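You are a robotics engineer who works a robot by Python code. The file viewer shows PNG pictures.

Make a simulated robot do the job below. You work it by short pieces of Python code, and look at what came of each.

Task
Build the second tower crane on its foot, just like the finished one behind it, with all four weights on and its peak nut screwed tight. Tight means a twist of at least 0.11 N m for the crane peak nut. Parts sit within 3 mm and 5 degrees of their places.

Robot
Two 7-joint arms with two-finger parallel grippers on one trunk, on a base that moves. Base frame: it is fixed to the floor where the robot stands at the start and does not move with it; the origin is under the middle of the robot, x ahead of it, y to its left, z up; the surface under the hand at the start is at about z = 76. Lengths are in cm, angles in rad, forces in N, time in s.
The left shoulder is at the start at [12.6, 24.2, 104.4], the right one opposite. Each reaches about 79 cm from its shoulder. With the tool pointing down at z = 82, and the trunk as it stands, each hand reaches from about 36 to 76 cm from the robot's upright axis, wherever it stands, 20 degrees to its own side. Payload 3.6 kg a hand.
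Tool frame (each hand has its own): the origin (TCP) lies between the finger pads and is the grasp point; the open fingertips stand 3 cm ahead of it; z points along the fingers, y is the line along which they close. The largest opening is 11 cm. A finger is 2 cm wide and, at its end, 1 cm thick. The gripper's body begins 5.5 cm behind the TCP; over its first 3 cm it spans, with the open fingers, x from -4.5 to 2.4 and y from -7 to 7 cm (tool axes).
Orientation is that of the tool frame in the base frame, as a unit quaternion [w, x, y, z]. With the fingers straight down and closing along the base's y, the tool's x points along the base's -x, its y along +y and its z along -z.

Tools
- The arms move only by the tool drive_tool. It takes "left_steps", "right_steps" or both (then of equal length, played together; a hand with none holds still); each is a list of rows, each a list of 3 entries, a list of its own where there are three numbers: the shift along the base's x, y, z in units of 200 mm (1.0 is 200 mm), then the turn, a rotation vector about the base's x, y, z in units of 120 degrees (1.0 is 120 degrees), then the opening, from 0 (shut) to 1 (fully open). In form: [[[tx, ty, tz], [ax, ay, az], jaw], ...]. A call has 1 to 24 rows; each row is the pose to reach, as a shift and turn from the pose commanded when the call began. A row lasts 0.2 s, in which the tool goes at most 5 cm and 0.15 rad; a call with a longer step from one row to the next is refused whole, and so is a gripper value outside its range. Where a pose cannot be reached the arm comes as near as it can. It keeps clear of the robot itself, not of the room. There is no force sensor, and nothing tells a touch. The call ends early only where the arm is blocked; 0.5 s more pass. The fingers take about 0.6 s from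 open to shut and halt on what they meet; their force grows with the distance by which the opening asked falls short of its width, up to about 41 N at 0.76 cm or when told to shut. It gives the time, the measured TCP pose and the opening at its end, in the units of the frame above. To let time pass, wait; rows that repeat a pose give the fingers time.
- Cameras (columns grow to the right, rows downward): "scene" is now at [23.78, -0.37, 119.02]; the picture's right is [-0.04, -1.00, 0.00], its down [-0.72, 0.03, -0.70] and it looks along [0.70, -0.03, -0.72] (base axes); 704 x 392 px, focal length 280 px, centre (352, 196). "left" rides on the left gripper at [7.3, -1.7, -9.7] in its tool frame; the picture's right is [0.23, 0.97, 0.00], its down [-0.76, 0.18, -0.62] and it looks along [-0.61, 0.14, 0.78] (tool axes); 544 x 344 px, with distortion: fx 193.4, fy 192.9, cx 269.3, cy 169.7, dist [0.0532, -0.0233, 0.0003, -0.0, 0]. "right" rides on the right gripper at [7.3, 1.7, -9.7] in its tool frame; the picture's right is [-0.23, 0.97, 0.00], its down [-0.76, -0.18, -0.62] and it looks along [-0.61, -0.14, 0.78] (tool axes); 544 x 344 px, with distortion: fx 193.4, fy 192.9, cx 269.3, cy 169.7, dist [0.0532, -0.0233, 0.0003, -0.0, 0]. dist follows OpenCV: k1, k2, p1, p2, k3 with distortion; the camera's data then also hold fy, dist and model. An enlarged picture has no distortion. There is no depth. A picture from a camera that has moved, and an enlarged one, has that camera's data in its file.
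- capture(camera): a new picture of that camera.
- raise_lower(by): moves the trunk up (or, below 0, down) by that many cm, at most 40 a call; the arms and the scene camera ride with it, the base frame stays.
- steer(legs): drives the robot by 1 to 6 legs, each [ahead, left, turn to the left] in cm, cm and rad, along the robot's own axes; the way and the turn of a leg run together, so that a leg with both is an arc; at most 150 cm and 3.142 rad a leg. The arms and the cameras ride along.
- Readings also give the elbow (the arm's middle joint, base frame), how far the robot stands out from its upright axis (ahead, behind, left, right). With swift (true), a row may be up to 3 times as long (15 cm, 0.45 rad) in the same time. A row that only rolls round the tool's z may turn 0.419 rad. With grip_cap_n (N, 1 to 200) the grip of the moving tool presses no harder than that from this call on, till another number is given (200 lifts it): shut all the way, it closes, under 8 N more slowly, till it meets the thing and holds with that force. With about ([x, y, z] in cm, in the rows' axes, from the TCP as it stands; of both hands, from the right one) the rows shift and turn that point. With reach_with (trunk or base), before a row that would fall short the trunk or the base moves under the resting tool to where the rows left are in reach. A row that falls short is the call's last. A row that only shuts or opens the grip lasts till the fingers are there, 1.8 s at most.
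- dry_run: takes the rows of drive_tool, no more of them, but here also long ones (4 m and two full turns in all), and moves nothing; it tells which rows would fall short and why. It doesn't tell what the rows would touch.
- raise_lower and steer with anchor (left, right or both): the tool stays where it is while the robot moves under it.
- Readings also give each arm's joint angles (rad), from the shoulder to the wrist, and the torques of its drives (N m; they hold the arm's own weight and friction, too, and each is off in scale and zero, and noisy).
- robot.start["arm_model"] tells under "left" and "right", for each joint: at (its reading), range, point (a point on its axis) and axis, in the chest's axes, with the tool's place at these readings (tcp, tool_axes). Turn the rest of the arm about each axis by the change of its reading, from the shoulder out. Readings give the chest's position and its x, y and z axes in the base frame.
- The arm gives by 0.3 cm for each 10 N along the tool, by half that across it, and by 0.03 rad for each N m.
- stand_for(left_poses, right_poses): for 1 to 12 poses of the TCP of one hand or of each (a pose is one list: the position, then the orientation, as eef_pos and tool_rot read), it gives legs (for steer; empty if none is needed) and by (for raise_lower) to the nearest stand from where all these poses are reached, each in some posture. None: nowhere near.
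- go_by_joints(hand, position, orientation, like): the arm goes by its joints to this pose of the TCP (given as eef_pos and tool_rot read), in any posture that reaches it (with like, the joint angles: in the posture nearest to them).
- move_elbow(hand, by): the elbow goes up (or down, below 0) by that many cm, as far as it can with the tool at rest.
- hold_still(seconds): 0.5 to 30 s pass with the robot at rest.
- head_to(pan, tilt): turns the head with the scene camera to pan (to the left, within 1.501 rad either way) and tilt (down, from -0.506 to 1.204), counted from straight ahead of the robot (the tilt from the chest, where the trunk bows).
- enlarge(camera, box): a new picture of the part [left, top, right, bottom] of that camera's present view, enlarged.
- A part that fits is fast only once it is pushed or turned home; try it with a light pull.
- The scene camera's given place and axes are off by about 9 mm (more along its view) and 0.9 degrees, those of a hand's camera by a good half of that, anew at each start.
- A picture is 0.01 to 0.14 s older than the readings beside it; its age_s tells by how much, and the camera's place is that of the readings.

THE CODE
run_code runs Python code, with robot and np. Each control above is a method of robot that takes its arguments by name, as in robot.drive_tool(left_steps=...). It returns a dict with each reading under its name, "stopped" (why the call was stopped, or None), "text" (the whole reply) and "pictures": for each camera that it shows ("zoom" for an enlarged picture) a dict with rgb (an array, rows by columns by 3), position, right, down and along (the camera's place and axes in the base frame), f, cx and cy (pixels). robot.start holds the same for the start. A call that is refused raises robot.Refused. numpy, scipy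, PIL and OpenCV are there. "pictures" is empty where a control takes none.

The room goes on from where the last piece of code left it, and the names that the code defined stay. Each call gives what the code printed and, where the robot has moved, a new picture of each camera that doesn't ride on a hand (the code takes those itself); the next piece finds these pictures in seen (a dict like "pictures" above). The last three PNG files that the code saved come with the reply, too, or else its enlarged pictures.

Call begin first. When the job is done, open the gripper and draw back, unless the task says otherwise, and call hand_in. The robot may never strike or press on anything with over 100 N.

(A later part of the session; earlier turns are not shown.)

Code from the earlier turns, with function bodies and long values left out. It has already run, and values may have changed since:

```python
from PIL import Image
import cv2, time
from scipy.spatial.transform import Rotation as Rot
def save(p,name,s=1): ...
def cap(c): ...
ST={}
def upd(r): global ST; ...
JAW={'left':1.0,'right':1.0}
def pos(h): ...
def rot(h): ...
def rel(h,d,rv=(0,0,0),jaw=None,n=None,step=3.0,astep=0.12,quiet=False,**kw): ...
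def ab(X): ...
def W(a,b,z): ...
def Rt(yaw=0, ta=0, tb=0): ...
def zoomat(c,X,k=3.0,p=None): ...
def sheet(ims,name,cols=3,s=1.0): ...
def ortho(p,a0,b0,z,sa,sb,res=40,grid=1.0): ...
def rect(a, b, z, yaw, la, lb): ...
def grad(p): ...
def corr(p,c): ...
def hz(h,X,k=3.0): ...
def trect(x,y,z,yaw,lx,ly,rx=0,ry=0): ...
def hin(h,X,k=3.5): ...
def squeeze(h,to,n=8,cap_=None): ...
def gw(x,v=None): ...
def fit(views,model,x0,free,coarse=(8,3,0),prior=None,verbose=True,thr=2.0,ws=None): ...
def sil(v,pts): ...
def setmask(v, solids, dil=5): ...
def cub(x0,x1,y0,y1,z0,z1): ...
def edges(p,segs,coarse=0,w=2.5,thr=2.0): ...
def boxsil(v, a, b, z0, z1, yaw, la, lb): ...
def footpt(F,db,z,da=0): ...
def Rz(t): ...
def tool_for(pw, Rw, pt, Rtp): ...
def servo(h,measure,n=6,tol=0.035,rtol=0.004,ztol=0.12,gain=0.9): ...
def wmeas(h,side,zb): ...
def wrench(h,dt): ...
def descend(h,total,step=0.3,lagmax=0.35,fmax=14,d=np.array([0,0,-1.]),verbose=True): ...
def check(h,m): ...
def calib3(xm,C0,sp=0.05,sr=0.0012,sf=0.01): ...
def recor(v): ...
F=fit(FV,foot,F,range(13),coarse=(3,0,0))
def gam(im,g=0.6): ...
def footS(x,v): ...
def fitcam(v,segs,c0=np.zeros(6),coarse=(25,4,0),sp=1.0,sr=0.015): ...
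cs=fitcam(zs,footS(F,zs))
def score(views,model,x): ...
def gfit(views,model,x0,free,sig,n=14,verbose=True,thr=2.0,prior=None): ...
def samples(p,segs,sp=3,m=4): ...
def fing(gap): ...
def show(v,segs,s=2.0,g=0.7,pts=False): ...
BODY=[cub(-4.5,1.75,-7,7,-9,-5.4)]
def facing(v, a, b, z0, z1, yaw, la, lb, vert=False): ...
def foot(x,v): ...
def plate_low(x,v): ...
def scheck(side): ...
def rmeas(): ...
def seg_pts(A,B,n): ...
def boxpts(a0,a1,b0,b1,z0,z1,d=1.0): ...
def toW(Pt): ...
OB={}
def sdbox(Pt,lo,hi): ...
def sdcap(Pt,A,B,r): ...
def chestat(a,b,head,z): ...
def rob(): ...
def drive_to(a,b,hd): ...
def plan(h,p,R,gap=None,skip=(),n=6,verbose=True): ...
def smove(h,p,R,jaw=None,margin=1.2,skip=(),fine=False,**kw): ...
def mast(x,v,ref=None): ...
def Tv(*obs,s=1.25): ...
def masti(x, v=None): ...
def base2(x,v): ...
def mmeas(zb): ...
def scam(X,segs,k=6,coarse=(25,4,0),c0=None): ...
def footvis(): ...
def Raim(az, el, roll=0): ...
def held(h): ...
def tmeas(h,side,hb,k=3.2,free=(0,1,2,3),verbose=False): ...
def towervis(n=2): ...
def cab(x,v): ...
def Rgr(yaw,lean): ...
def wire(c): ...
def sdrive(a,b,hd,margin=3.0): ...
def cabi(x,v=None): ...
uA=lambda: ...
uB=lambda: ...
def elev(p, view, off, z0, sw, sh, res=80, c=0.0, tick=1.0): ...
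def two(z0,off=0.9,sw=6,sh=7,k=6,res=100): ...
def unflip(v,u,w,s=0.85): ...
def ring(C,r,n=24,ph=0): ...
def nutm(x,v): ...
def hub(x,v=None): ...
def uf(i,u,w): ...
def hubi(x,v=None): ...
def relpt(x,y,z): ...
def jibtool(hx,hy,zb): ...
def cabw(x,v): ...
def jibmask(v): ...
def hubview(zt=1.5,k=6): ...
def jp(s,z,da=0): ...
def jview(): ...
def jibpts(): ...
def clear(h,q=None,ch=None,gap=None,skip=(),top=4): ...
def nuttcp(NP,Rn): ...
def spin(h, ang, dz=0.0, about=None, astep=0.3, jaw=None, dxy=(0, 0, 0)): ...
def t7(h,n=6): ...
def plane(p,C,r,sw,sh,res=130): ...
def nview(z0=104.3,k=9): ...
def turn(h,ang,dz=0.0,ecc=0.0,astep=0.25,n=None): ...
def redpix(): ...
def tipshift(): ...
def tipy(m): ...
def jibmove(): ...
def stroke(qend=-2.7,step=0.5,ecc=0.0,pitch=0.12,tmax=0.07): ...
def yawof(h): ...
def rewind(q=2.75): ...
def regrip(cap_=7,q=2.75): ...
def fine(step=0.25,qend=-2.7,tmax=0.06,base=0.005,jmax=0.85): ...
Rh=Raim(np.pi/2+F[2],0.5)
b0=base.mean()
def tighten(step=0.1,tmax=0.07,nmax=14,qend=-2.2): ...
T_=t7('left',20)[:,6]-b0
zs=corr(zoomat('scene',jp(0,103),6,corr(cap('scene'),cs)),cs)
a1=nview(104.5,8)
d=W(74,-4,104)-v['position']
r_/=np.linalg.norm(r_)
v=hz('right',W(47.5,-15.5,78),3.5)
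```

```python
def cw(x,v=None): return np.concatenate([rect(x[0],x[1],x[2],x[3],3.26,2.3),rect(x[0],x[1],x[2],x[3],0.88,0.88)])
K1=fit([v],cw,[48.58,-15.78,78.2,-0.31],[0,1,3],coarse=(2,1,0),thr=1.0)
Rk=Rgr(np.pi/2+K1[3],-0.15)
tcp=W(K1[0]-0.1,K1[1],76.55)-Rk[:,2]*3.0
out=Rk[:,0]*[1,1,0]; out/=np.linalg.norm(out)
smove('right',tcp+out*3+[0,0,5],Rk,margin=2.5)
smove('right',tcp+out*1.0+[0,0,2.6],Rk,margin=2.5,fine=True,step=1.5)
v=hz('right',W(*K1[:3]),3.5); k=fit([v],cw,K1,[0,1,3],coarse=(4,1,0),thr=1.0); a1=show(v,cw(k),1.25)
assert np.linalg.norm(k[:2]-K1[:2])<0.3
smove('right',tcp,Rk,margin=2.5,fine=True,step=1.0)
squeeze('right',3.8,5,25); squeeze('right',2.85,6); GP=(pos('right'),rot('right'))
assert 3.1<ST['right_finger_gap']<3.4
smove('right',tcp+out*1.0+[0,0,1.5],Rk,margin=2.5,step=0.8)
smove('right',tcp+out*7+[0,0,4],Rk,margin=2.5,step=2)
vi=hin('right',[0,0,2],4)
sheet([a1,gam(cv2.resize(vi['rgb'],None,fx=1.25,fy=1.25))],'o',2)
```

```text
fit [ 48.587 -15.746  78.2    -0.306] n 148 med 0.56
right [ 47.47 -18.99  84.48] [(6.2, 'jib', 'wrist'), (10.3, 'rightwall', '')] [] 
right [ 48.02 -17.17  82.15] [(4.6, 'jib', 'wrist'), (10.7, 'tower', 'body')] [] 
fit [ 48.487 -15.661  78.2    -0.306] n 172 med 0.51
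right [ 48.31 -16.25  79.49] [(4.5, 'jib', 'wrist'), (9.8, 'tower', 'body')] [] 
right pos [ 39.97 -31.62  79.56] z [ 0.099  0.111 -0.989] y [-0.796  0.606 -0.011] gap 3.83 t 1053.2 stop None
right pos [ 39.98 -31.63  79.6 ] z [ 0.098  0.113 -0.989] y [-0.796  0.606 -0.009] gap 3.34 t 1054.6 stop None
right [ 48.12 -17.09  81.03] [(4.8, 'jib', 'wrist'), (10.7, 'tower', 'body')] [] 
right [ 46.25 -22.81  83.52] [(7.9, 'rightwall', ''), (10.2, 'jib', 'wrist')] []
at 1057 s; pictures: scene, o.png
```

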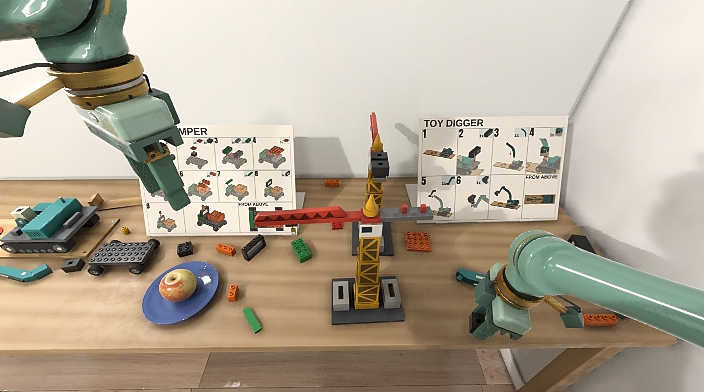

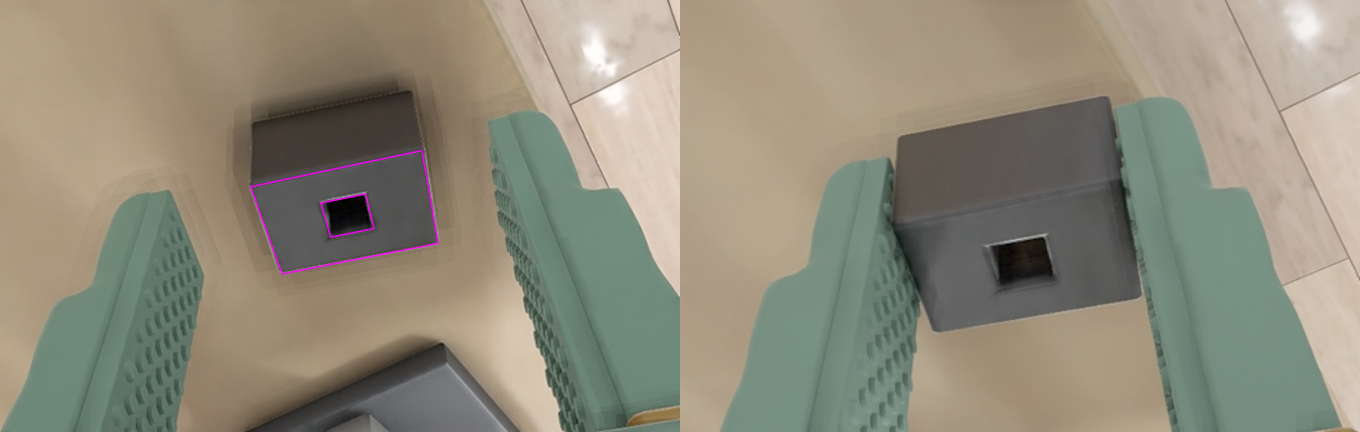

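```python
def cwi(x,v=None):
    t=trect(x[0],x[1],x[2],x[3],x[6],x[7],x[4],x[5]); s=trect(x[0],x[1],x[2],x[3],x[9],x[9],x[4],x[5]); n=Rot.from_euler('zyx',[x[3],x[5],x[4]]).as_matrix()[:,2]; b=t+n*x[8]
    return np.concatenate([t,s,b[3:4],[[t[0,0],b[0,0]],[t[3,0],b[3,0]]]])
def inhand_cw(K,GP):
    Rtp=GP[1].T@Rt(np.pi/2+K[3]); pt=GP[1].T@(W(K[0],K[1],78.2)-GP[0]); e=Rot.from_matrix(Rtp).as_euler('zyx'); print(np.round(pt,2),np.round(e,3))
    vi=hin('right',[0,0,2],4)
    x=gfit([vi],cwi,[pt[0],-0.13,pt[2],0,0,e[1],2.35,3.33,2.2,0.92],[0,1,2,3,6,8],[.05,.03,.08,.005,.03,.05],n=8,thr=1.0)
    return x,show(vi,cwi(x),1.25)
smove('right',W(48,-24,100),Rgr(np.pi/2,-0.15),margin=3)
smove('right',W(50,-20,112),Rgr(np.pi/2+0.06,-0.15),margin=3)
IK_,a1=inhand_cw(K1,GP)
smove('right',W(54.6,-3,113.5),Rgr(np.pi/2+0.06,-0.15),margin=3)
TV=[hz('right',jp(-7,103.5),4)]
smove('right',W(51.5,-5,111),Rgr(np.pi/2+0.06,-0.15),margin=2)
TV.append(hz('right',jp(-7,103.5),3.5))
Image.fromarray(a1).save('a.png')
sheet([ortho(v,54.8,-7.5,z,5,10,65) for z in(103.0,104.2) for v in TV],'o',2)
```

```text
right [ 48.03 -23.93 100.02] [(6.8, 'rightwall', ''), (8.7, 'jib', 'body')] [] 
right [ 49.97 -20.22 112.  ] [(7.9, 'jib', 'f2'), (10.4, 'rightwall', '')] [] 
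[-0.34 -0.09  1.47] [ 0.002  0.15  -0.009]
gfit [-0.517 -0.12   1.482  0.017  2.255  2.213] scores [4.76 4.18 4.16 3.6  3.51 3.07 2.95 2.22]
right [ 54.56  -2.83 113.39] [(3.2, 'tower', 'f1'), (5.3, 'jib', 'f1')] [] 
plan (1.5, 'tower', 'f2') ik 0.0 [ 1.77  0.42 -1.32  1.63  2.42 -2.1   0.32]
Traceback (most recent call last):
  File "code116", line 14, in <module>
    smove('right',W(51.5,-5,111),Rgr(np.pi/2+0.06,-0.15),margin=2)
    ~~~~~^^^^^^^^^^^^^^^^^^^^^^^^^^^^^^^^^^^^^^^^^^^^^^^^^^^^^^^^^
  File "code47", line 10, in smove
    if c<margin or e>2e-3: plan(h,p,R,skip=skip); raise RuntimeError('unsafe')
                                                  ^^^^^^^^^^^^^^^^^^^^^^^^^^^^
RuntimeError: unsafe
at 1061 s; pictures: scene, 1861_zoom.png, 1864_zoom.png
```

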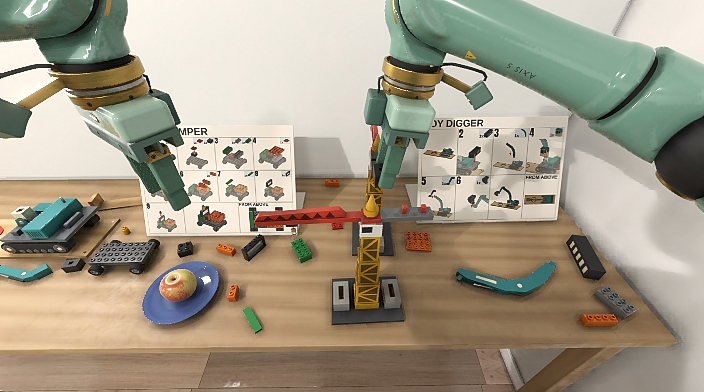

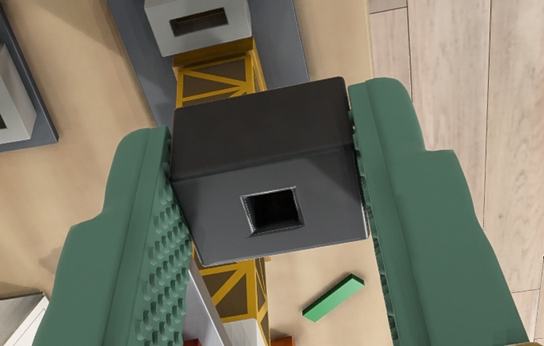

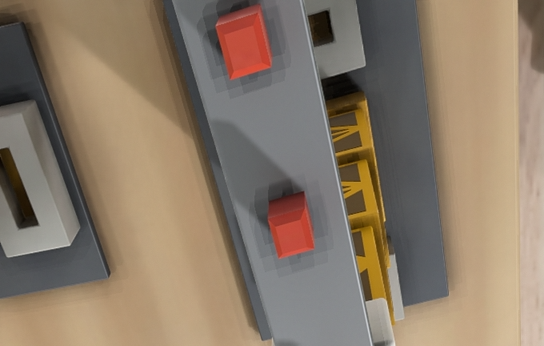

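```python
smove('right',W(54.8,-6.5,113.5),Rgr(np.pi/2+0.06,-0.15),margin=3)
TV.append(hz('right',jp(-7.5,103.5),3))
Image.fromarray(a1).save('a.png')
sheet([ortho(v,54.8,-7.5,z,4.5,10,65) for z in(103.0,104.2) for v in TV],'o',2)
```

```text
right [ 54.84  -6.55 113.37] [(4.4, 'tower', 'f2'), (5.5, 'jib', 'f2')] []
at 1062 s; pictures: scene, a.png, o.png
```

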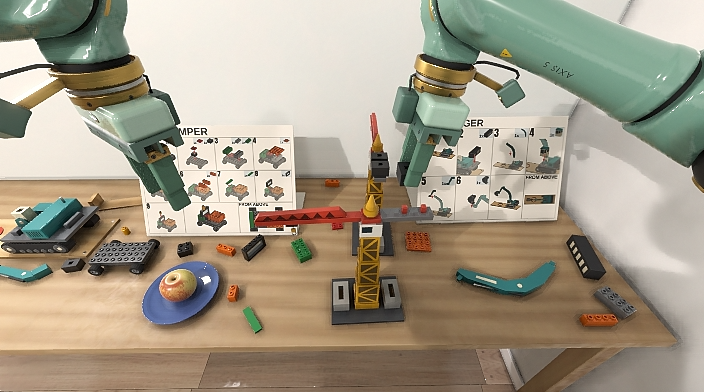

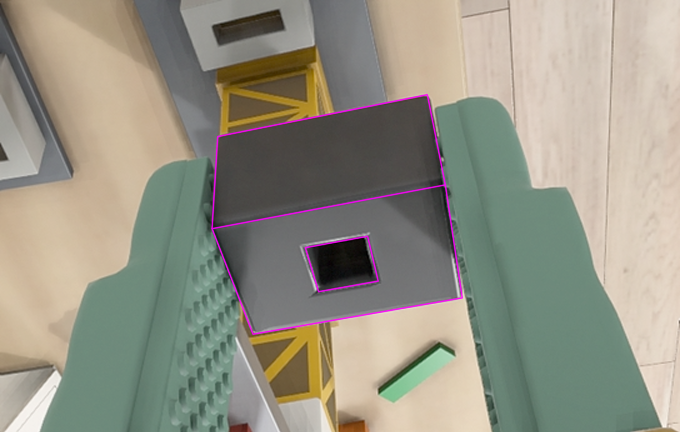

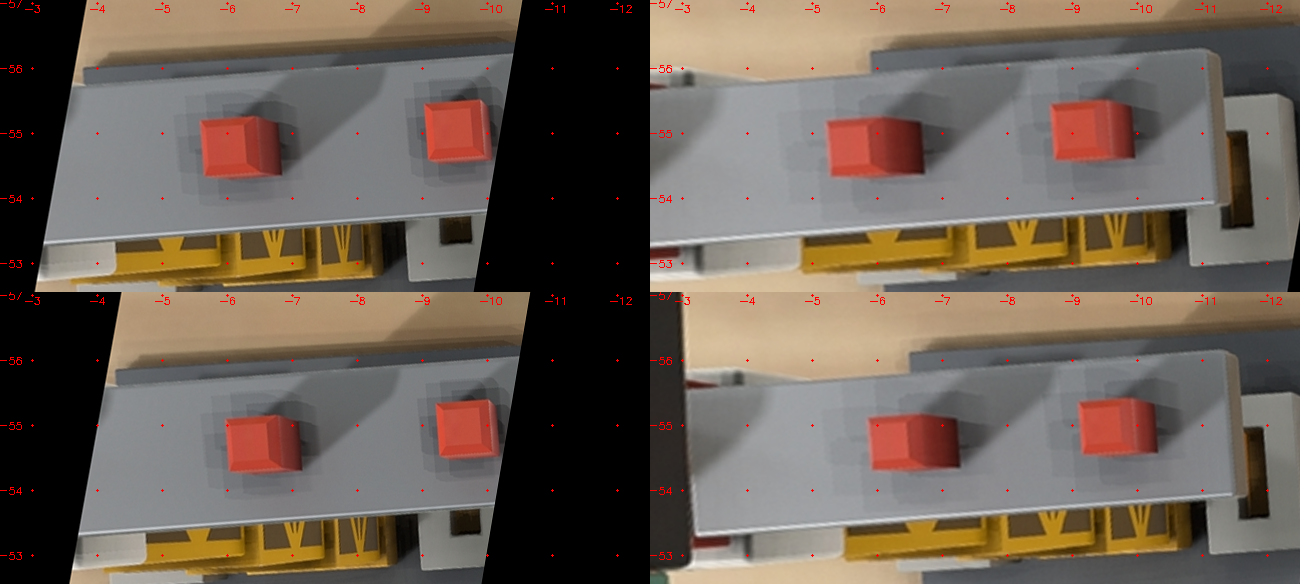

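```python
def tail(x,v,pegs=(0,1)):
    a,b,z,yaw=x[:4]; u=np.array([-np.sin(yaw),np.cos(yaw)])  # origin: inner peg
    c=np.array([a,b])-u*0.9; t=rect(c[0],c[1],z,yaw,x[4],8.0)
    S=[t[[1,2,3]]]
    for k in pegs:
        c=np.array([a,b])-u*3.2*k; S.append(boxsil(v,c[0],c[1],z,z+1.05,yaw,0.81,0.81))
    return np.concatenate(S)
TL=gfit(TV,tail,[54.77,-6.35,103.0,0.078,2.35],range(5),[.04,.04,.05,.003,.02],n=5)
def cwframe(x): 
    R=Rot.from_euler('zyx',[x[3],x[5],x[4]]).as_matrix(); return np.array(x[:3])+R[:,2]*2.2,R
def cwmask(v,x,extra=[]):
    pb,R=cwframe(x); setmask(v,BODY+fing(3.3)+[pb+cub(-1.2,1.2,-1.7,1.7,-2.25,0.03)@R.T]+extra,3)
def kmeas(k,hb,pegs):
    def m():
        v=hz('right',W(TL[0],TL[1]-2.5,TL[2]),3.2); cwmask(v,IK_)
        f=gfit([v],lambda x,v:tail(x,v,pegs),TL,[0,1,3],[.06,.06,.004],n=4,verbose=False); v['f_']=f; print('  tail',np.round(f[:4],3),end='')
        pt,Rtp=cwframe(IK_); u=np.array([-np.sin(f[3]),np.cos(f[3])]); c=f[:2]-u*3.2*k
        return v,W(c[0],c[1],f[2]+hb),Rt(f[3]+np.pi/2),pt,Rtp
    return m
IK_[3]=0.005
p1,R1=tool_for(W(TL[0],TL[1],TL[2]+2.0),Rt(TL[3]+np.pi/2),*cwframe(IK_))
smove('right',p1+[0,0,2],R1,skip=('jib',),step=1.5); smove('right',p1,R1,skip=('jib',),step=0.8)
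v,e,rv=servo('right',kmeas(0,1.9,(1,)),n=4,tol=0.05,rtol=0.008)
zs=corr(zoomat('scene',jp(-7,104.5),8,corr(cap('scene'),cs)),cs)
sheet([show(v,tail(v['f_'],v),1.25,pts=False),elev(zs,'front',1.66,104,7.5,5.4,80,c=7)],'o',2)
```

```text
gfit [ 54.702  -6.485 103.421   0.075   2.349] scores [4.48 4.48 4.48 4.48 4.48]
right [ 54.56  -7.2  111.11] [(3.6, 'tower', 'f2'), (6.8, 'model', 'f2')] [] 
right [ 54.57  -7.22 109.11] [(3.5, 'tower', 'f2'), (6.1, 'model', 'f2')] [] 
  tail [ 54.776  -6.453 103.421   0.076] err [ 0.07  0.11 -0.18] rot [-0.0023 -0.0015 -0.0004]
  tail [ 54.685  -6.423 103.421   0.076] err [-0.03  0.02 -0.06] rot [-0.0027 -0.002  -0.0007]
at 1065 s; pictures: scene, o.png
```

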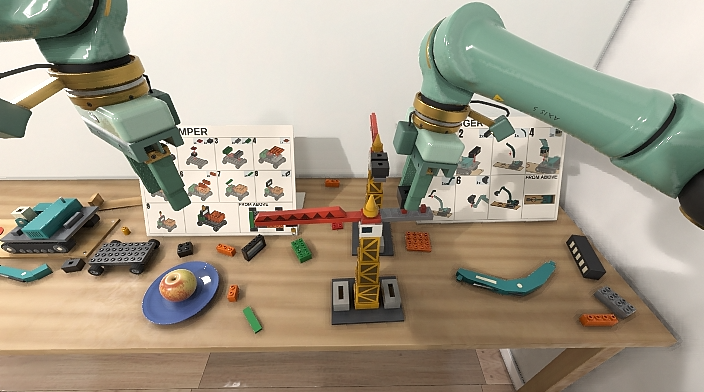

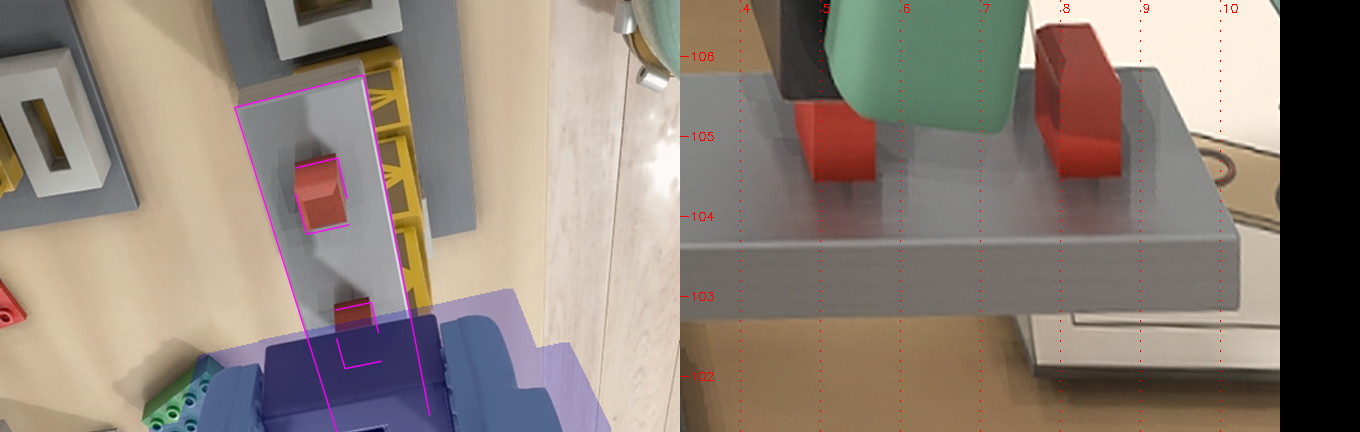

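```python
def lower_watch(h,total,step=0.25,lim=0.12):
    j0=jibmove(); p0=pos(h); done=0
    while done<total-1e-6:
        s=min(step,total-done); rel(h,[0,0,-s],n=2,quiet=True); done+=s; j=jibmove()
        print('cmd %.2f lag %.2f'%(done,done-(p0-pos(h))[2]),ab(pos(h)),'tip %.2f %.2f'%(j[0]-j0[0],j[1]-j0[1]))
        if abs(j[1]-j0[1])>lim or done-(p0-pos(h))[2]>0.25: break
lower_watch('right',2.3)
zs=corr(zoomat('scene',jp(-6,104.5),7,corr(cap('scene'),cs)),cs); save(zs,'o',1.3)
```

```text
cmd 0.25 lag 0.04 [ 54.79  -7.01 108.71] tip -0.01 0.00
cmd 0.50 lag 0.05 [ 54.68  -7.17 108.47] tip -0.01 0.00
cmd 0.75 lag -0.03 [ 54.79  -7.04 108.14] tip -0.01 0.00
cmd 1.00 lag 0.13 [ 54.71  -6.99 108.05] tip 0.00 -0.06
cmd 1.25 lag 0.04 [ 54.62  -7.11 107.71] tip 0.00 -0.05
cmd 1.50 lag 0.00 [ 54.67  -7.09 107.42] tip 0.00 0.01
cmd 1.75 lag 0.10 [ 54.73  -7.06 107.27] tip 0.02 -0.06
cmd 2.00 lag -0.01 [ 54.71  -7.05 106.91] tip 0.00 -0.01
cmd 2.25 lag -0.07 [ 54.62  -7.07 106.6 ] tip 0.04 -0.05
cmd 2.30 lag -0.07 [ 54.67  -7.09 106.55] tip 0.04 -0.29
at 1072 s; pictures: scene, o.png
```

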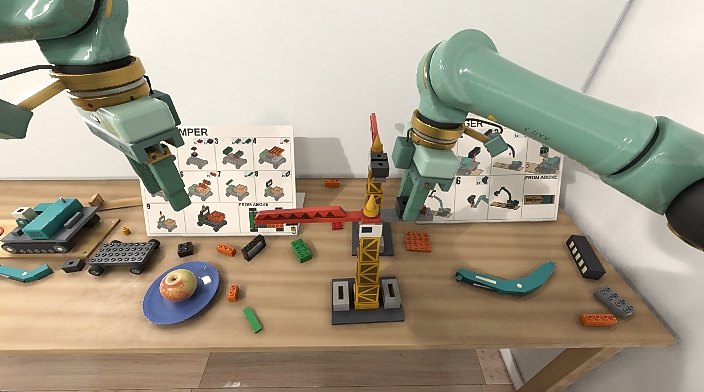

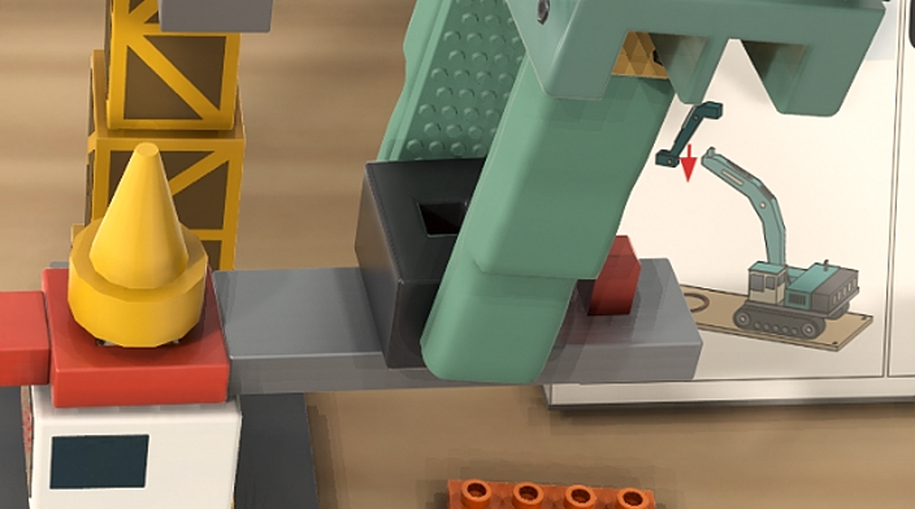

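```python
rel('right',[0,0,0.07],n=2); print(jibmove())
squeeze('right',3.7,8); print(jibmove())
squeeze('right',5.0,4); upd(robot.hold_still(seconds=1.0)); print(jibmove())
rel('right',-rot('right')[:,2]*8,step=1.5)
OB['jib']=np.vstack([jibpts(),[jp(s,105.5,d) for s in np.arange(-10,-4,1) for d in(-1.7,1.7)]])
smove('right',W(50,-14,117),Rt(1.0)); smove('right',W(44,-14,118),Rt(0.3),jaw=0.48)
smove('left',W(46,30,116),Rt(-0.4))
print(jibmove()); Image.fromarray(jview()).save('o.png')
```

```text
right pos [ 49.01 -25.14 106.56] z [ 0.039  0.146 -0.989] y [-0.965  0.261  0.   ] gap 3.34 t 1072.2 stop None
(np.float64(0.05), -0.02)
right pos [ 49.03 -25.1  106.7 ] z [ 0.037  0.142 -0.989] y [-0.965  0.261  0.001] gap 3.69 t 1075.1 stop None
(np.float64(0.1), 0.21)
right pos [ 49.   -25.06 106.74] z [ 0.04   0.141 -0.989] y [-0.965  0.262 -0.002] gap 5.03 t 1076.3 stop None
(np.float64(0.1), 0.21)
right pos [ 48.63 -26.41 114.56] z [ 0.04   0.141 -0.989] y [-0.965  0.262 -0.002] gap 5.03 t 1078.9 stop None
right [ 50.07 -13.99 117.02] [(9.2, 'jib', 'f2'), (12.5, 'tower', 'f1')] [] 
right [ 44.05 -13.79 118.05] [(13.2, 'jib', 'f1'), (14.2, 'tower', 'f1')] [] 
left [ 46.18  30.07 115.86] [(13.6, 'jib', 'f2'), (27.0, 'tower', 'body')] [] 
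(np.float64(0.21), 0.37)
at 1083 s; pictures: scene, o.png
```

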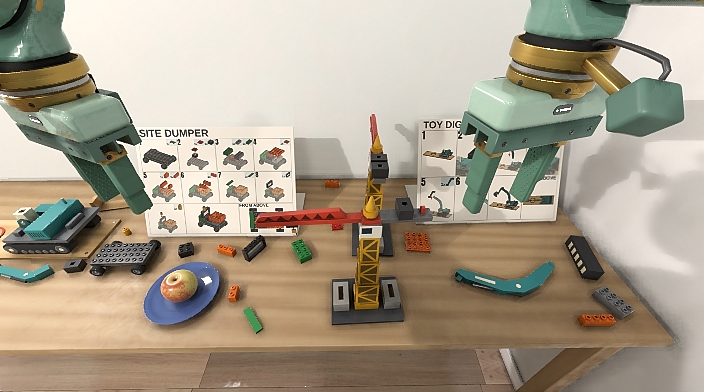

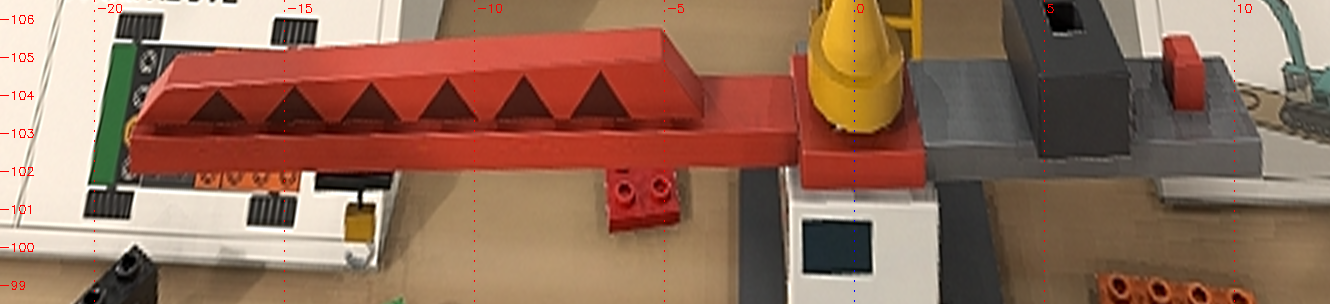

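```python
sdrive(6,86,0); upd(robot.head_to(pan=0.0,tilt=0.8))
smove('right',W(60,72,98),Rt(0.216))
smove('right',W(62.7,72,88),Rt(0.216),margin=0.5)
v=hz('right',W(62.7,72,78),2.2)
K2=fit([v],cw,[62.7,71.97,78.2,0.216-np.pi/2],[0,1,3],coarse=(5,1,0),thr=1.0)
sheet([ortho(v,62.5,72,77.5,10,16,42),show(v,cw(K2),1.25)],'o',2)
```

```text
drive clearance (9.9, 'tower', 'f2', 'right')
robot [ 5.81  85.72  -0.001] None [] []
right [59.85 72.15 97.92] [(12.8, 'digger', 'f2'), (20.5, 'card1', 'f2')] [] 
right [62.66 71.94 88.  ] [(5.1, 'digger', 'f1'), (14.0, 'card1', 'f2')] [] 
fit [62.659 71.871 78.2   -1.357] n 98 med 0.28
at 1093 s; pictures: scene, o.png
```

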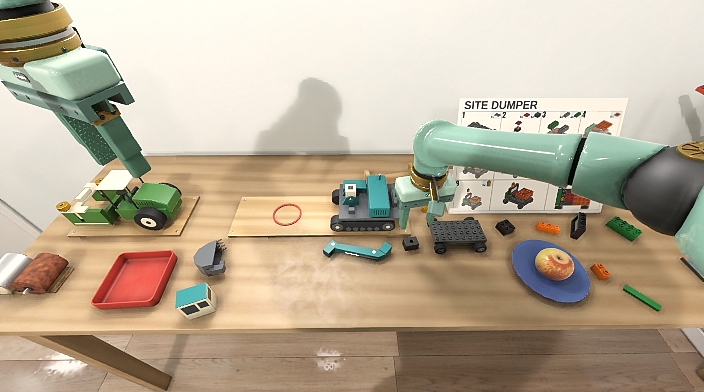

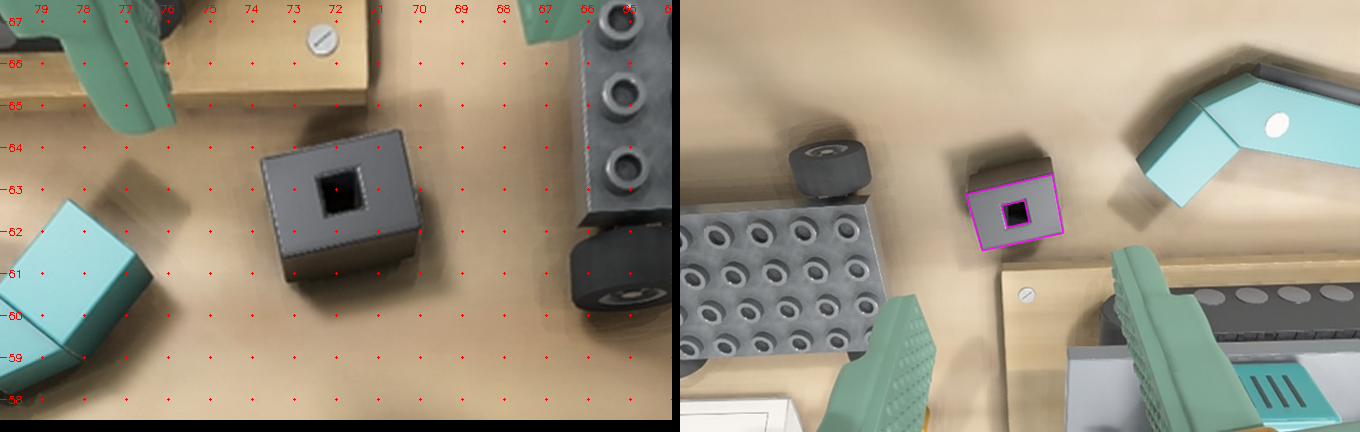

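```python
Rk=Rgr(np.pi/2+K2[3],-0.15)
tcp=W(K2[0],K2[1]+0.1,76.55)-Rk[:,2]*3.0
smove('right',tcp-Rk[:,2]*3.5,Rk,jaw=4.5/11,fine=True,step=1.5)
v=hz('right',W(*K2[:3]),3.5); k=fit([v],cw,K2,[0,1,3],coarse=(4,1,0),thr=1.0); a1=show(v,cw(k),1.25)
assert np.linalg.norm(k[:2]-K2[:2])<0.3
smove('right',tcp,Rk,fine=True,step=1.0)
squeeze('right',3.8,4,25); squeeze('right',2.85,6); GP=(pos('right'),rot('right'))
assert 3.1<ST['right_finger_gap']<3.4
smove('right',tcp+[0,0,2],Rk,step=0.8)
smove('right',tcp+W(-3,0,12),Rk,step=2)
smove('right',W(50,70,118),Rgr(0.6,-0.15))
IK_,a2=inhand_cw(K2,GP)
sheet([a1,a2],'o',2)
```

```text
right [61.79 71.69 82.97] [(5.4, 'digger', 'body'), (12.6, 'card1', 'f2')] [] 
fit [62.755 71.849 78.2   -1.354] n 169 med 0.27
right [62.17 71.9  79.62] [(2.6, 'digger', 'body'), (11.8, 'card1', 'f2')] [] 
right pos [82.82 46.62 79.62] z [ 0.146 -0.022 -0.989] y [ 0.132  0.991 -0.002] gap 3.8 t 1101.4 stop None
right pos [82.99 46.73 79.53] z [ 0.145 -0.022 -0.989] y [ 0.132  0.991 -0.002] gap 3.35 t 1103.0 stop None
right [62.24 71.73 81.72] [(3.9, 'digger', 'body'), (12.4, 'card1', 'f2')] [] 
right [59.18 71.89 91.31] [(8.6, 'digger', 'f2'), (18.4, 'card1', 'f2')] [] 
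right [ 49.94  70.   118.11] [(34.1, 'jib', 'upper'), (34.7, 'digger', 'f2')] [] 
[-0.12 -0.24  1.36] [-0.001  0.147 -0.002]
gfit [-0.419 -0.175  1.737 -0.009  2.281  2.269] scores [5.35 5.34 5.1  5.1  4.6  4.26 4.02 3.86]
at 1108 s; pictures: scene, o.png
```

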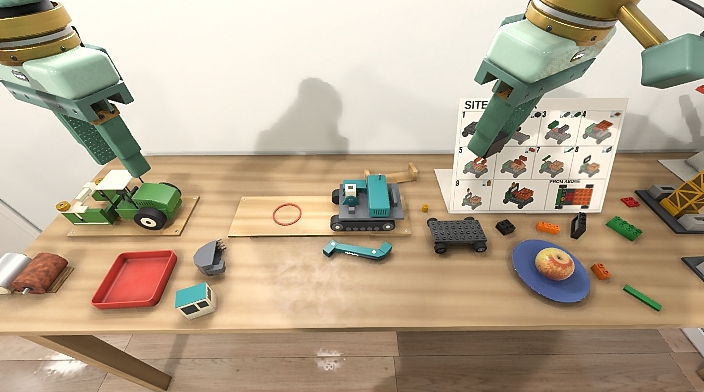

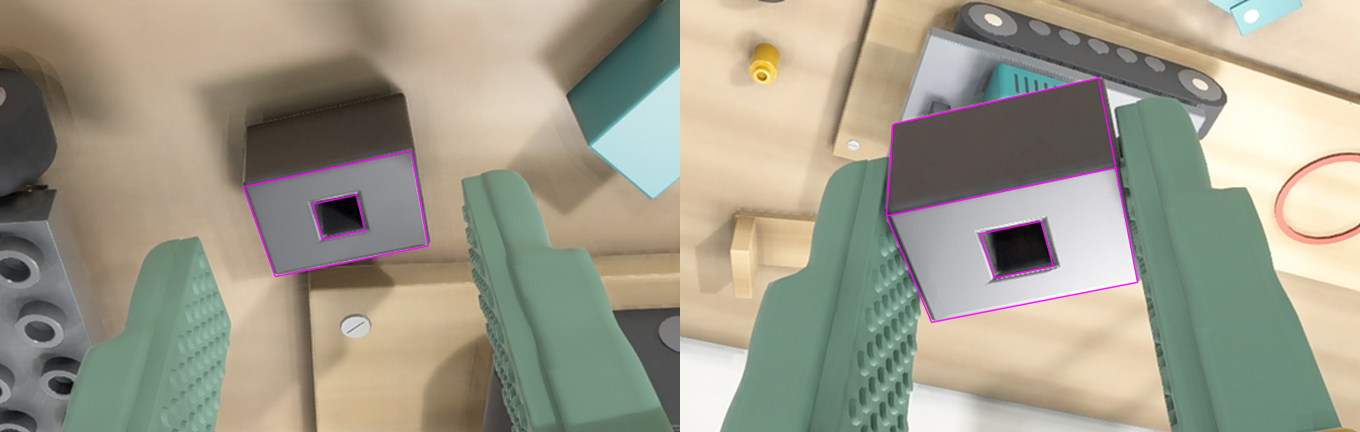

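```python
vi=hin('right',[0,0,2],4); x=IK_.copy(); x[2]=1.48; x[8]=2.2; x[3]=0.003; x[0]=-0.27; x[1]=-0.13
IK_=fit([vi],cwi,x,[0,1],coarse=(3,1,0),thr=1.0)
smove('right',W(47,68,118),Rgr(0.6,-0.15))
sdrive(3,86,0); sdrive(3.2,1.8,0); upd(robot.head_to(pan=0.0,tilt=0.7))
smove('right',W(52,-14,116),Rgr(np.pi/2+0.07,-0.15),margin=3)
smove('right',W(54.9,-6.5,113.5),Rgr(np.pi/2+0.07,-0.15),margin=3)
def tail2(x,v):
    a,b,z,yaw=x[:4]; u=np.array([-np.sin(yaw),np.cos(yaw)]); c=np.array([a,b])-u*3.35
    t=rect(c[0],c[1],z,yaw,2.35,3.1); c=np.array([a,b])-u*3.2
    return np.concatenate([t[[1,2,3]],boxsil(v,c[0],c[1],z,z+1.05,yaw,0.81,0.81),rect(a,b,z+2.2,yaw,3.3,2.3),rect(a,b,z+2.2,yaw,0.9,0.9)])
v=hz('right',jp(-7.5,104),3.2); cwmask(v,IK_)
TL2=gfit([v],tail2,[54.75,-6.4,103.1,0.076],range(4),[.06,.06,.08,.005],n=8,thr=1.0); a1=show(v,tail2(TL2,v),1.25)
def kmeas2(hb):
    def m():
        v=hz('right',W(TL2[0],TL2[1]-3.5,TL2[2]),3.2); cwmask(v,IK_)
        f=gfit([v],lambda x,v:tail2(x,v)[:7],TL2,[0,1],[.05,.05],n=3,verbose=False); v['f_']=f; print('  tail',np.round(f[:4],3),end='')
        u=np.array([-np.sin(f[3]),np.cos(f[3])]); c=f[:2]-u*3.2
        return (v,W(c[0],c[1],f[2]+hb),Rt(f[3]+np.pi/2))+cwframe(IK_)
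    return m
u=np.array([-np.sin(TL2[3]),np.cos(TL2[3])]); c=TL2[:2]-3.2*u
p1,R1=tool_for(W(c[0],c[1],TL2[2]+2.6),Rt(TL2[3]+np.pi/2),*cwframe(IK_))
smove('right',p1+[0,0,2],R1,skip=('jib',),step=1.5); smove('right',p1,R1,skip=('jib',),step=0.8,fine=True)
v=check('right',kmeas2(2.6))
zs=corr(zoomat('scene',jp(-7,104.5),7,corr(cap('scene'),cs)),cs)
sheet([a1,show(v,tail2(v['f_'],v),1.25),elev(zs,'front',1.55,105,8.5,5.4,80,c=7.2)],'o',2)
```

```text
fit [-0.259 -0.115  1.48   0.003  0.     0.147  2.281  3.33   2.2    0.92 ] n 292 med 0.77
right [ 47.05  67.97 117.94] [(33.6, 'jib', 'upper'), (36.2, 'digger', 'f2')] [] 
drive clearance (33.6, 'jib', 'upper', 'right')
robot [ 2.98  85.8    0.001] None [] []
drive clearance (10.1, 'tower', 'f2', 'right')
robot [3.16 1.83 0.  ] None [] []
right [ 52.16 -14.19 115.99] [(7.8, 'jib', 'f2'), (11.9, 'tower', 'f2')] [] 
right [ 54.74  -6.32 113.49] [(4.4, 'tower', 'f2'), (4.9, 'jib', 'f1')] [] 
gfit [ 54.875  -6.642 103.365   0.076] scores [4.77 4.77 4.77 4.77 4.77 4.77 4.77 4.77]
right [ 55.19 -10.56 111.59] [(7.0, 'tower', 'f2'), (7.3, 'model', 'f2')] [] 
right [ 55.05 -10.4  109.7 ] [(6.6, 'model', 'f2'), (6.6, 'tower', 'f2')] [] 
  tail [ 54.736  -6.505 103.365   0.076] err [-0.09  0.17  0.02]
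at 1125 s; pictures: scene, o.png
```

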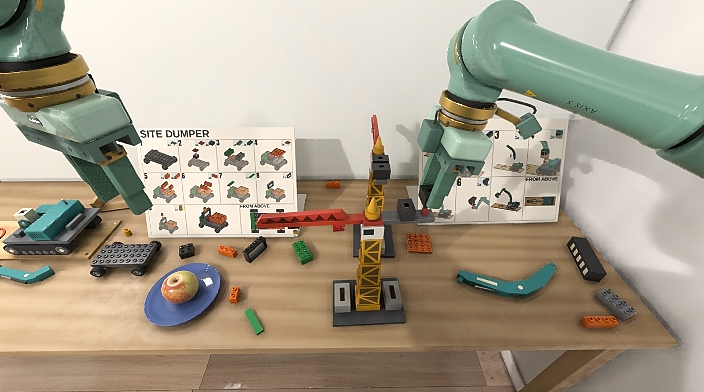

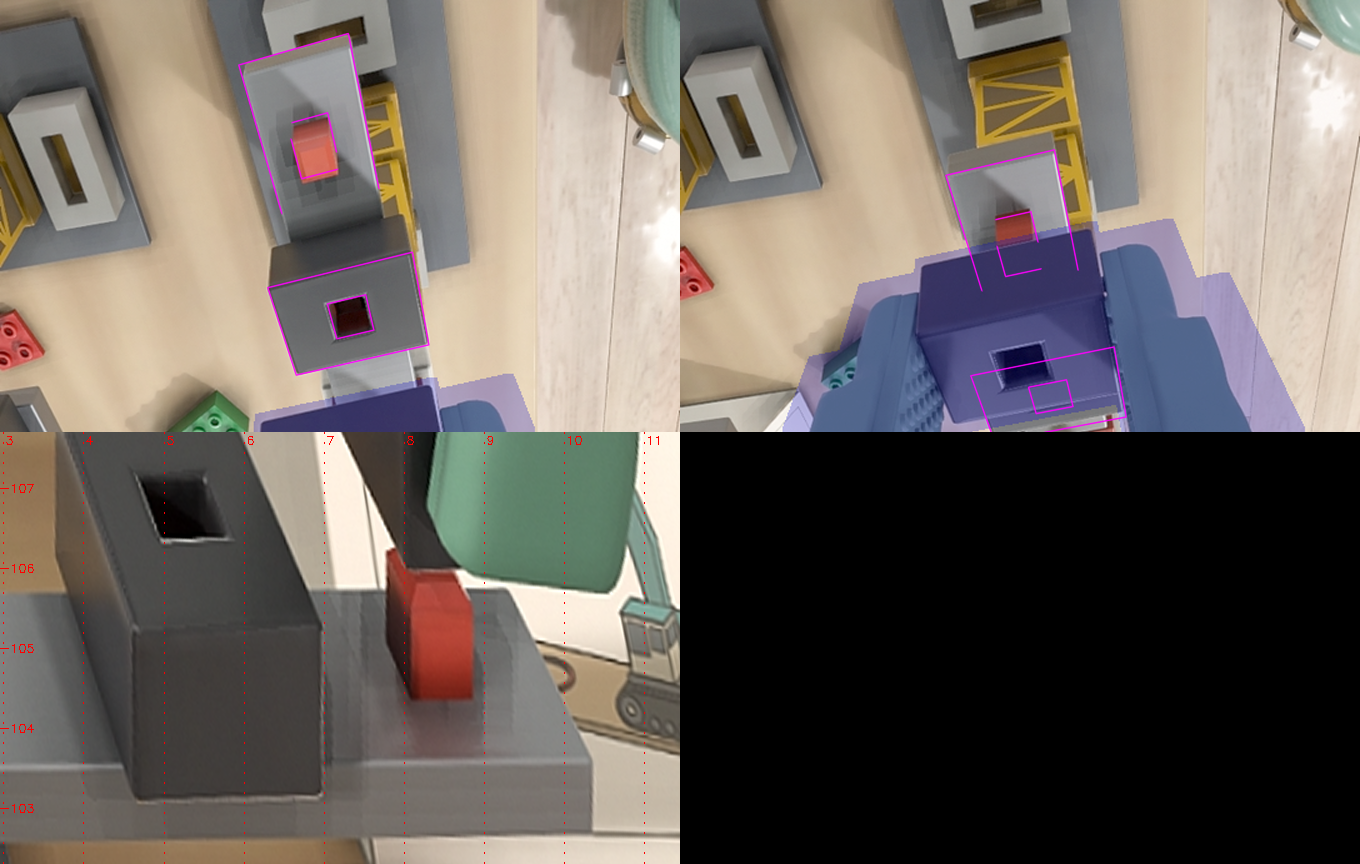

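```python
rel('right',-0.08*uA()+0.24*uB()+[0,0,-1.0],n=3)
v=check('right',kmeas2(1.6))
zs=corr(zoomat('scene',jp(-7,104.5),7,corr(cap('scene'),cs)),cs)
sheet([show(v,tail2(v['f_'],v),1.25),elev(zs,'front',1.55,105,8.5,5.4,80,c=7.2)],'o',2)
```

```text
right pos [ 48.29 -28.18 108.59] z [ 0.032  0.142 -0.989] y [-0.965  0.264  0.007] gap 3.35 t 1126.1 stop None
  tail [ 54.669  -6.606 103.365   0.076] err [ 0.01  0.03 -0.04]
at 1126 s; pictures: scene, o.png
```

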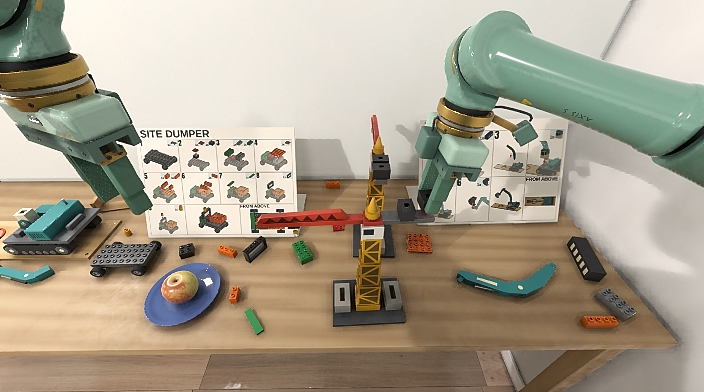

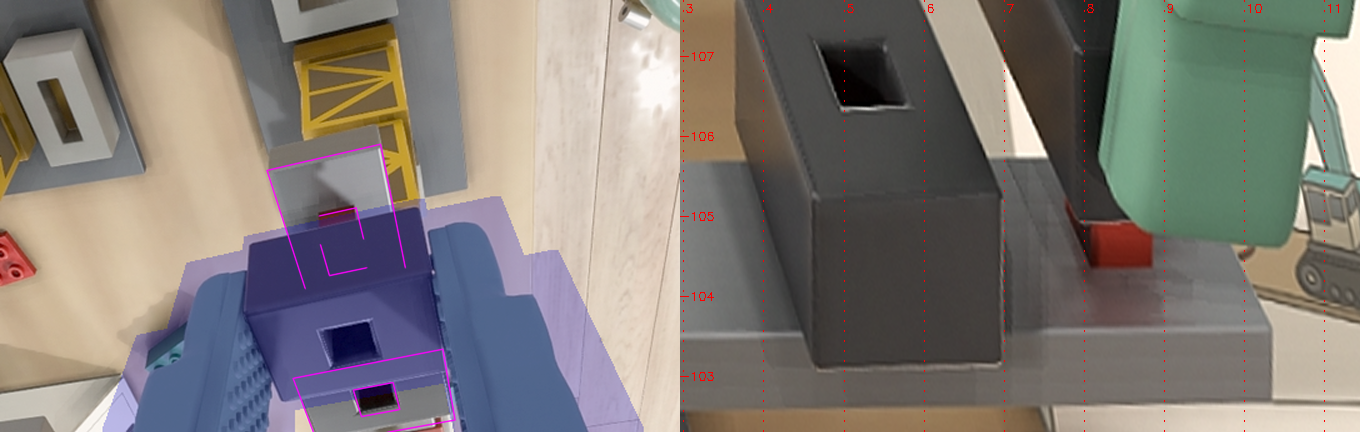

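```python
rel('right',0.05*uB()+[0,0,-0.15],n=2)
lower_watch('right',1.62,0.2,lim=0.15)
zs=corr(zoomat('scene',jp(-7,104.5),7,corr(cap('scene'),cs)),cs)
Image.fromarray(elev(zs,'front',1.55,105,8.5,5.4,90,c=7.2)).save('o.png')
```

```text
right pos [ 48.19 -28.02 108.56] z [ 0.032  0.142 -0.989] y [-0.965  0.264  0.007] gap 3.35 t 1126.8 stop None
cmd 0.20 lag -0.13 [ 54.9   -9.96 108.23] tip 0.00 0.00
cmd 0.40 lag -0.11 [ 55.   -10.05 108.05] tip -0.07 0.11
cmd 0.60 lag -0.11 [ 54.96 -10.11 107.85] tip -0.11 0.10
cmd 0.80 lag -0.05 [ 54.89  -9.93 107.71] tip -0.09 0.06
cmd 1.00 lag 0.04 [ 54.86 -10.02 107.6 ] tip -0.09 0.05
cmd 1.20 lag -0.11 [ 54.89 -10.06 107.25] tip -0.09 0.06
cmd 1.40 lag -0.07 [ 54.89 -10.04 107.09] tip -0.09 0.09
cmd 1.60 lag -0.08 [ 54.85 -10.04 106.88] tip -0.07 0.08
cmd 1.62 lag -0.10 [ 54.9  -10.07 106.84] tip -0.06 0.02
at 1133 s; pictures: scene, o.png
```

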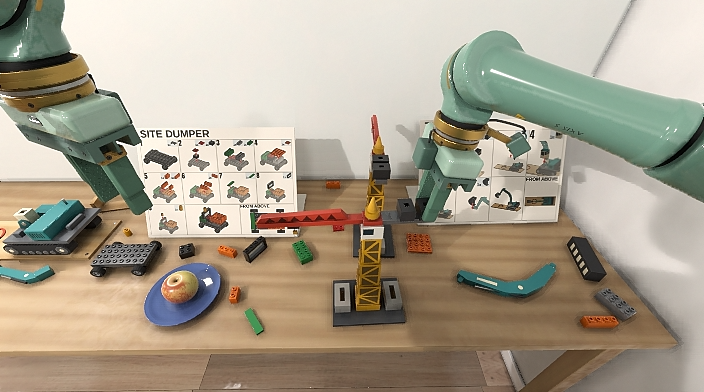

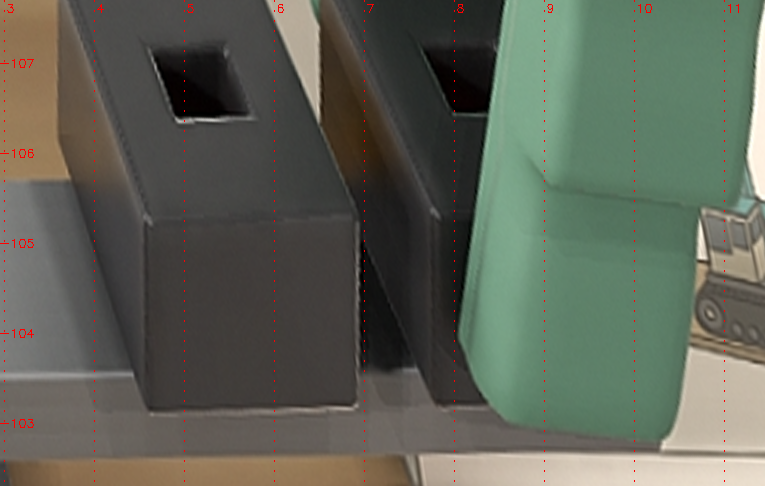

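```python
j0=jibmove(); print(j0)
squeeze('right',3.7,8); print(jibmove())
squeeze('right',5.0,4); upd(robot.hold_still(seconds=2.0)); j=jibmove(); print(j)
if abs(j[1]-j0[1])<0.5:
    rel('right',-rot('right')[:,2]*8,step=1.5)
    smove('right',W(52,-20,116),Rt(1.0),jaw=1.0)
Image.fromarray(jview()).save('o.png')
```

```text
(np.float64(0.41), 0.59)
right pos [ 48.25 -27.98 106.78] z [ 0.034  0.146 -0.989] y [-0.965  0.261  0.006] gap 3.69 t 1136.2 stop None
(np.float64(0.41), 0.6)
right pos [ 48.28 -27.97 106.82] z [ 0.032  0.145 -0.989] y [-0.965  0.264  0.007] gap 4.97 t 1137.2 stop None
(np.float64(0.41), 0.6)
right pos [ 47.88 -29.06 114.71] z [ 0.032  0.145 -0.989] y [-0.965  0.264  0.007] gap 4.97 t 1140.9 stop None
right [ 52.09 -20.07 116.04] [(10.6, 'jib', 'f1'), (13.2, 'rightwall', '')] []
at 1143 s; pictures: scene, o.png
```

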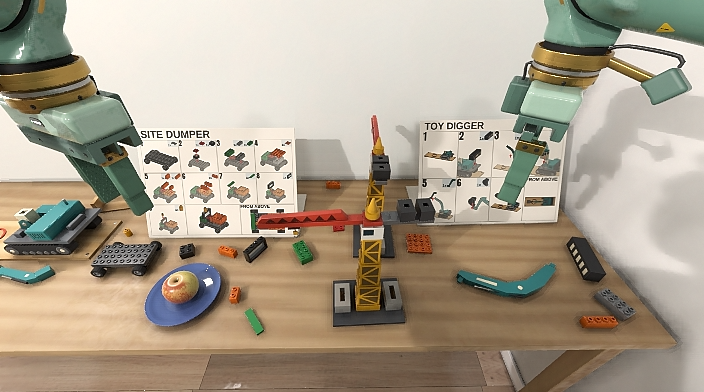

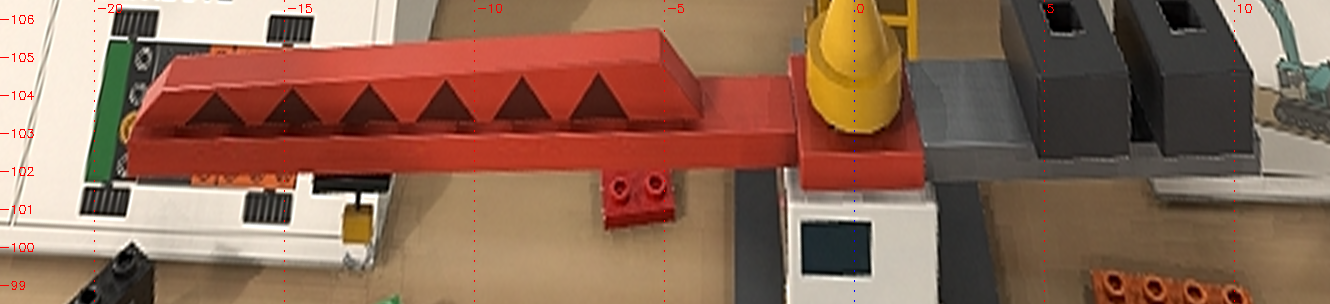

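```python
OB['jib']=np.vstack([jibpts(),[jp(s,105.5,d) for s in np.arange(-10,-4,1) for d in(-1.7,1.7)]])
smove('right',W(44,-24,116),Rt(0.3),margin=3)
smove('left',W(52,12,117),Rt(0.28)); smove('left',W(54,1,116),Rt(0.28),margin=3)
va=hz('left',jp(-5,103),2.4); vb=hz('left',jp(8,103),1.8); vc=hz('left',footpt(F,0,78),4)
print(ab(va['position']))
sheet([ortho(va,54.5,-5.5,105.3,7,14,45),ortho(va,54.5,-5.5,103.1,7,14,45),ortho(vb,54,8,103.1,7,24,27),ortho(vc,53,-1,79.6,11,22,28)],'o',2)
```

```text
right [ 44.09 -24.06 116.12] [(7.8, 'rightwall', ''), (14.2, 'jib', 'f1')] [] 
left [ 52.02  12.08 116.97] [(9.0, 'jib', 'f2'), (10.1, 'tower', 'f2')] [] 
left [ 54.     0.98 116.01] [(5.8, 'tower', 'f2'), (8.1, 'jib', 'f2')] [] 
[ 46.84  -2.93 125.95]
at 1148 s; pictures: scene, o.png
```

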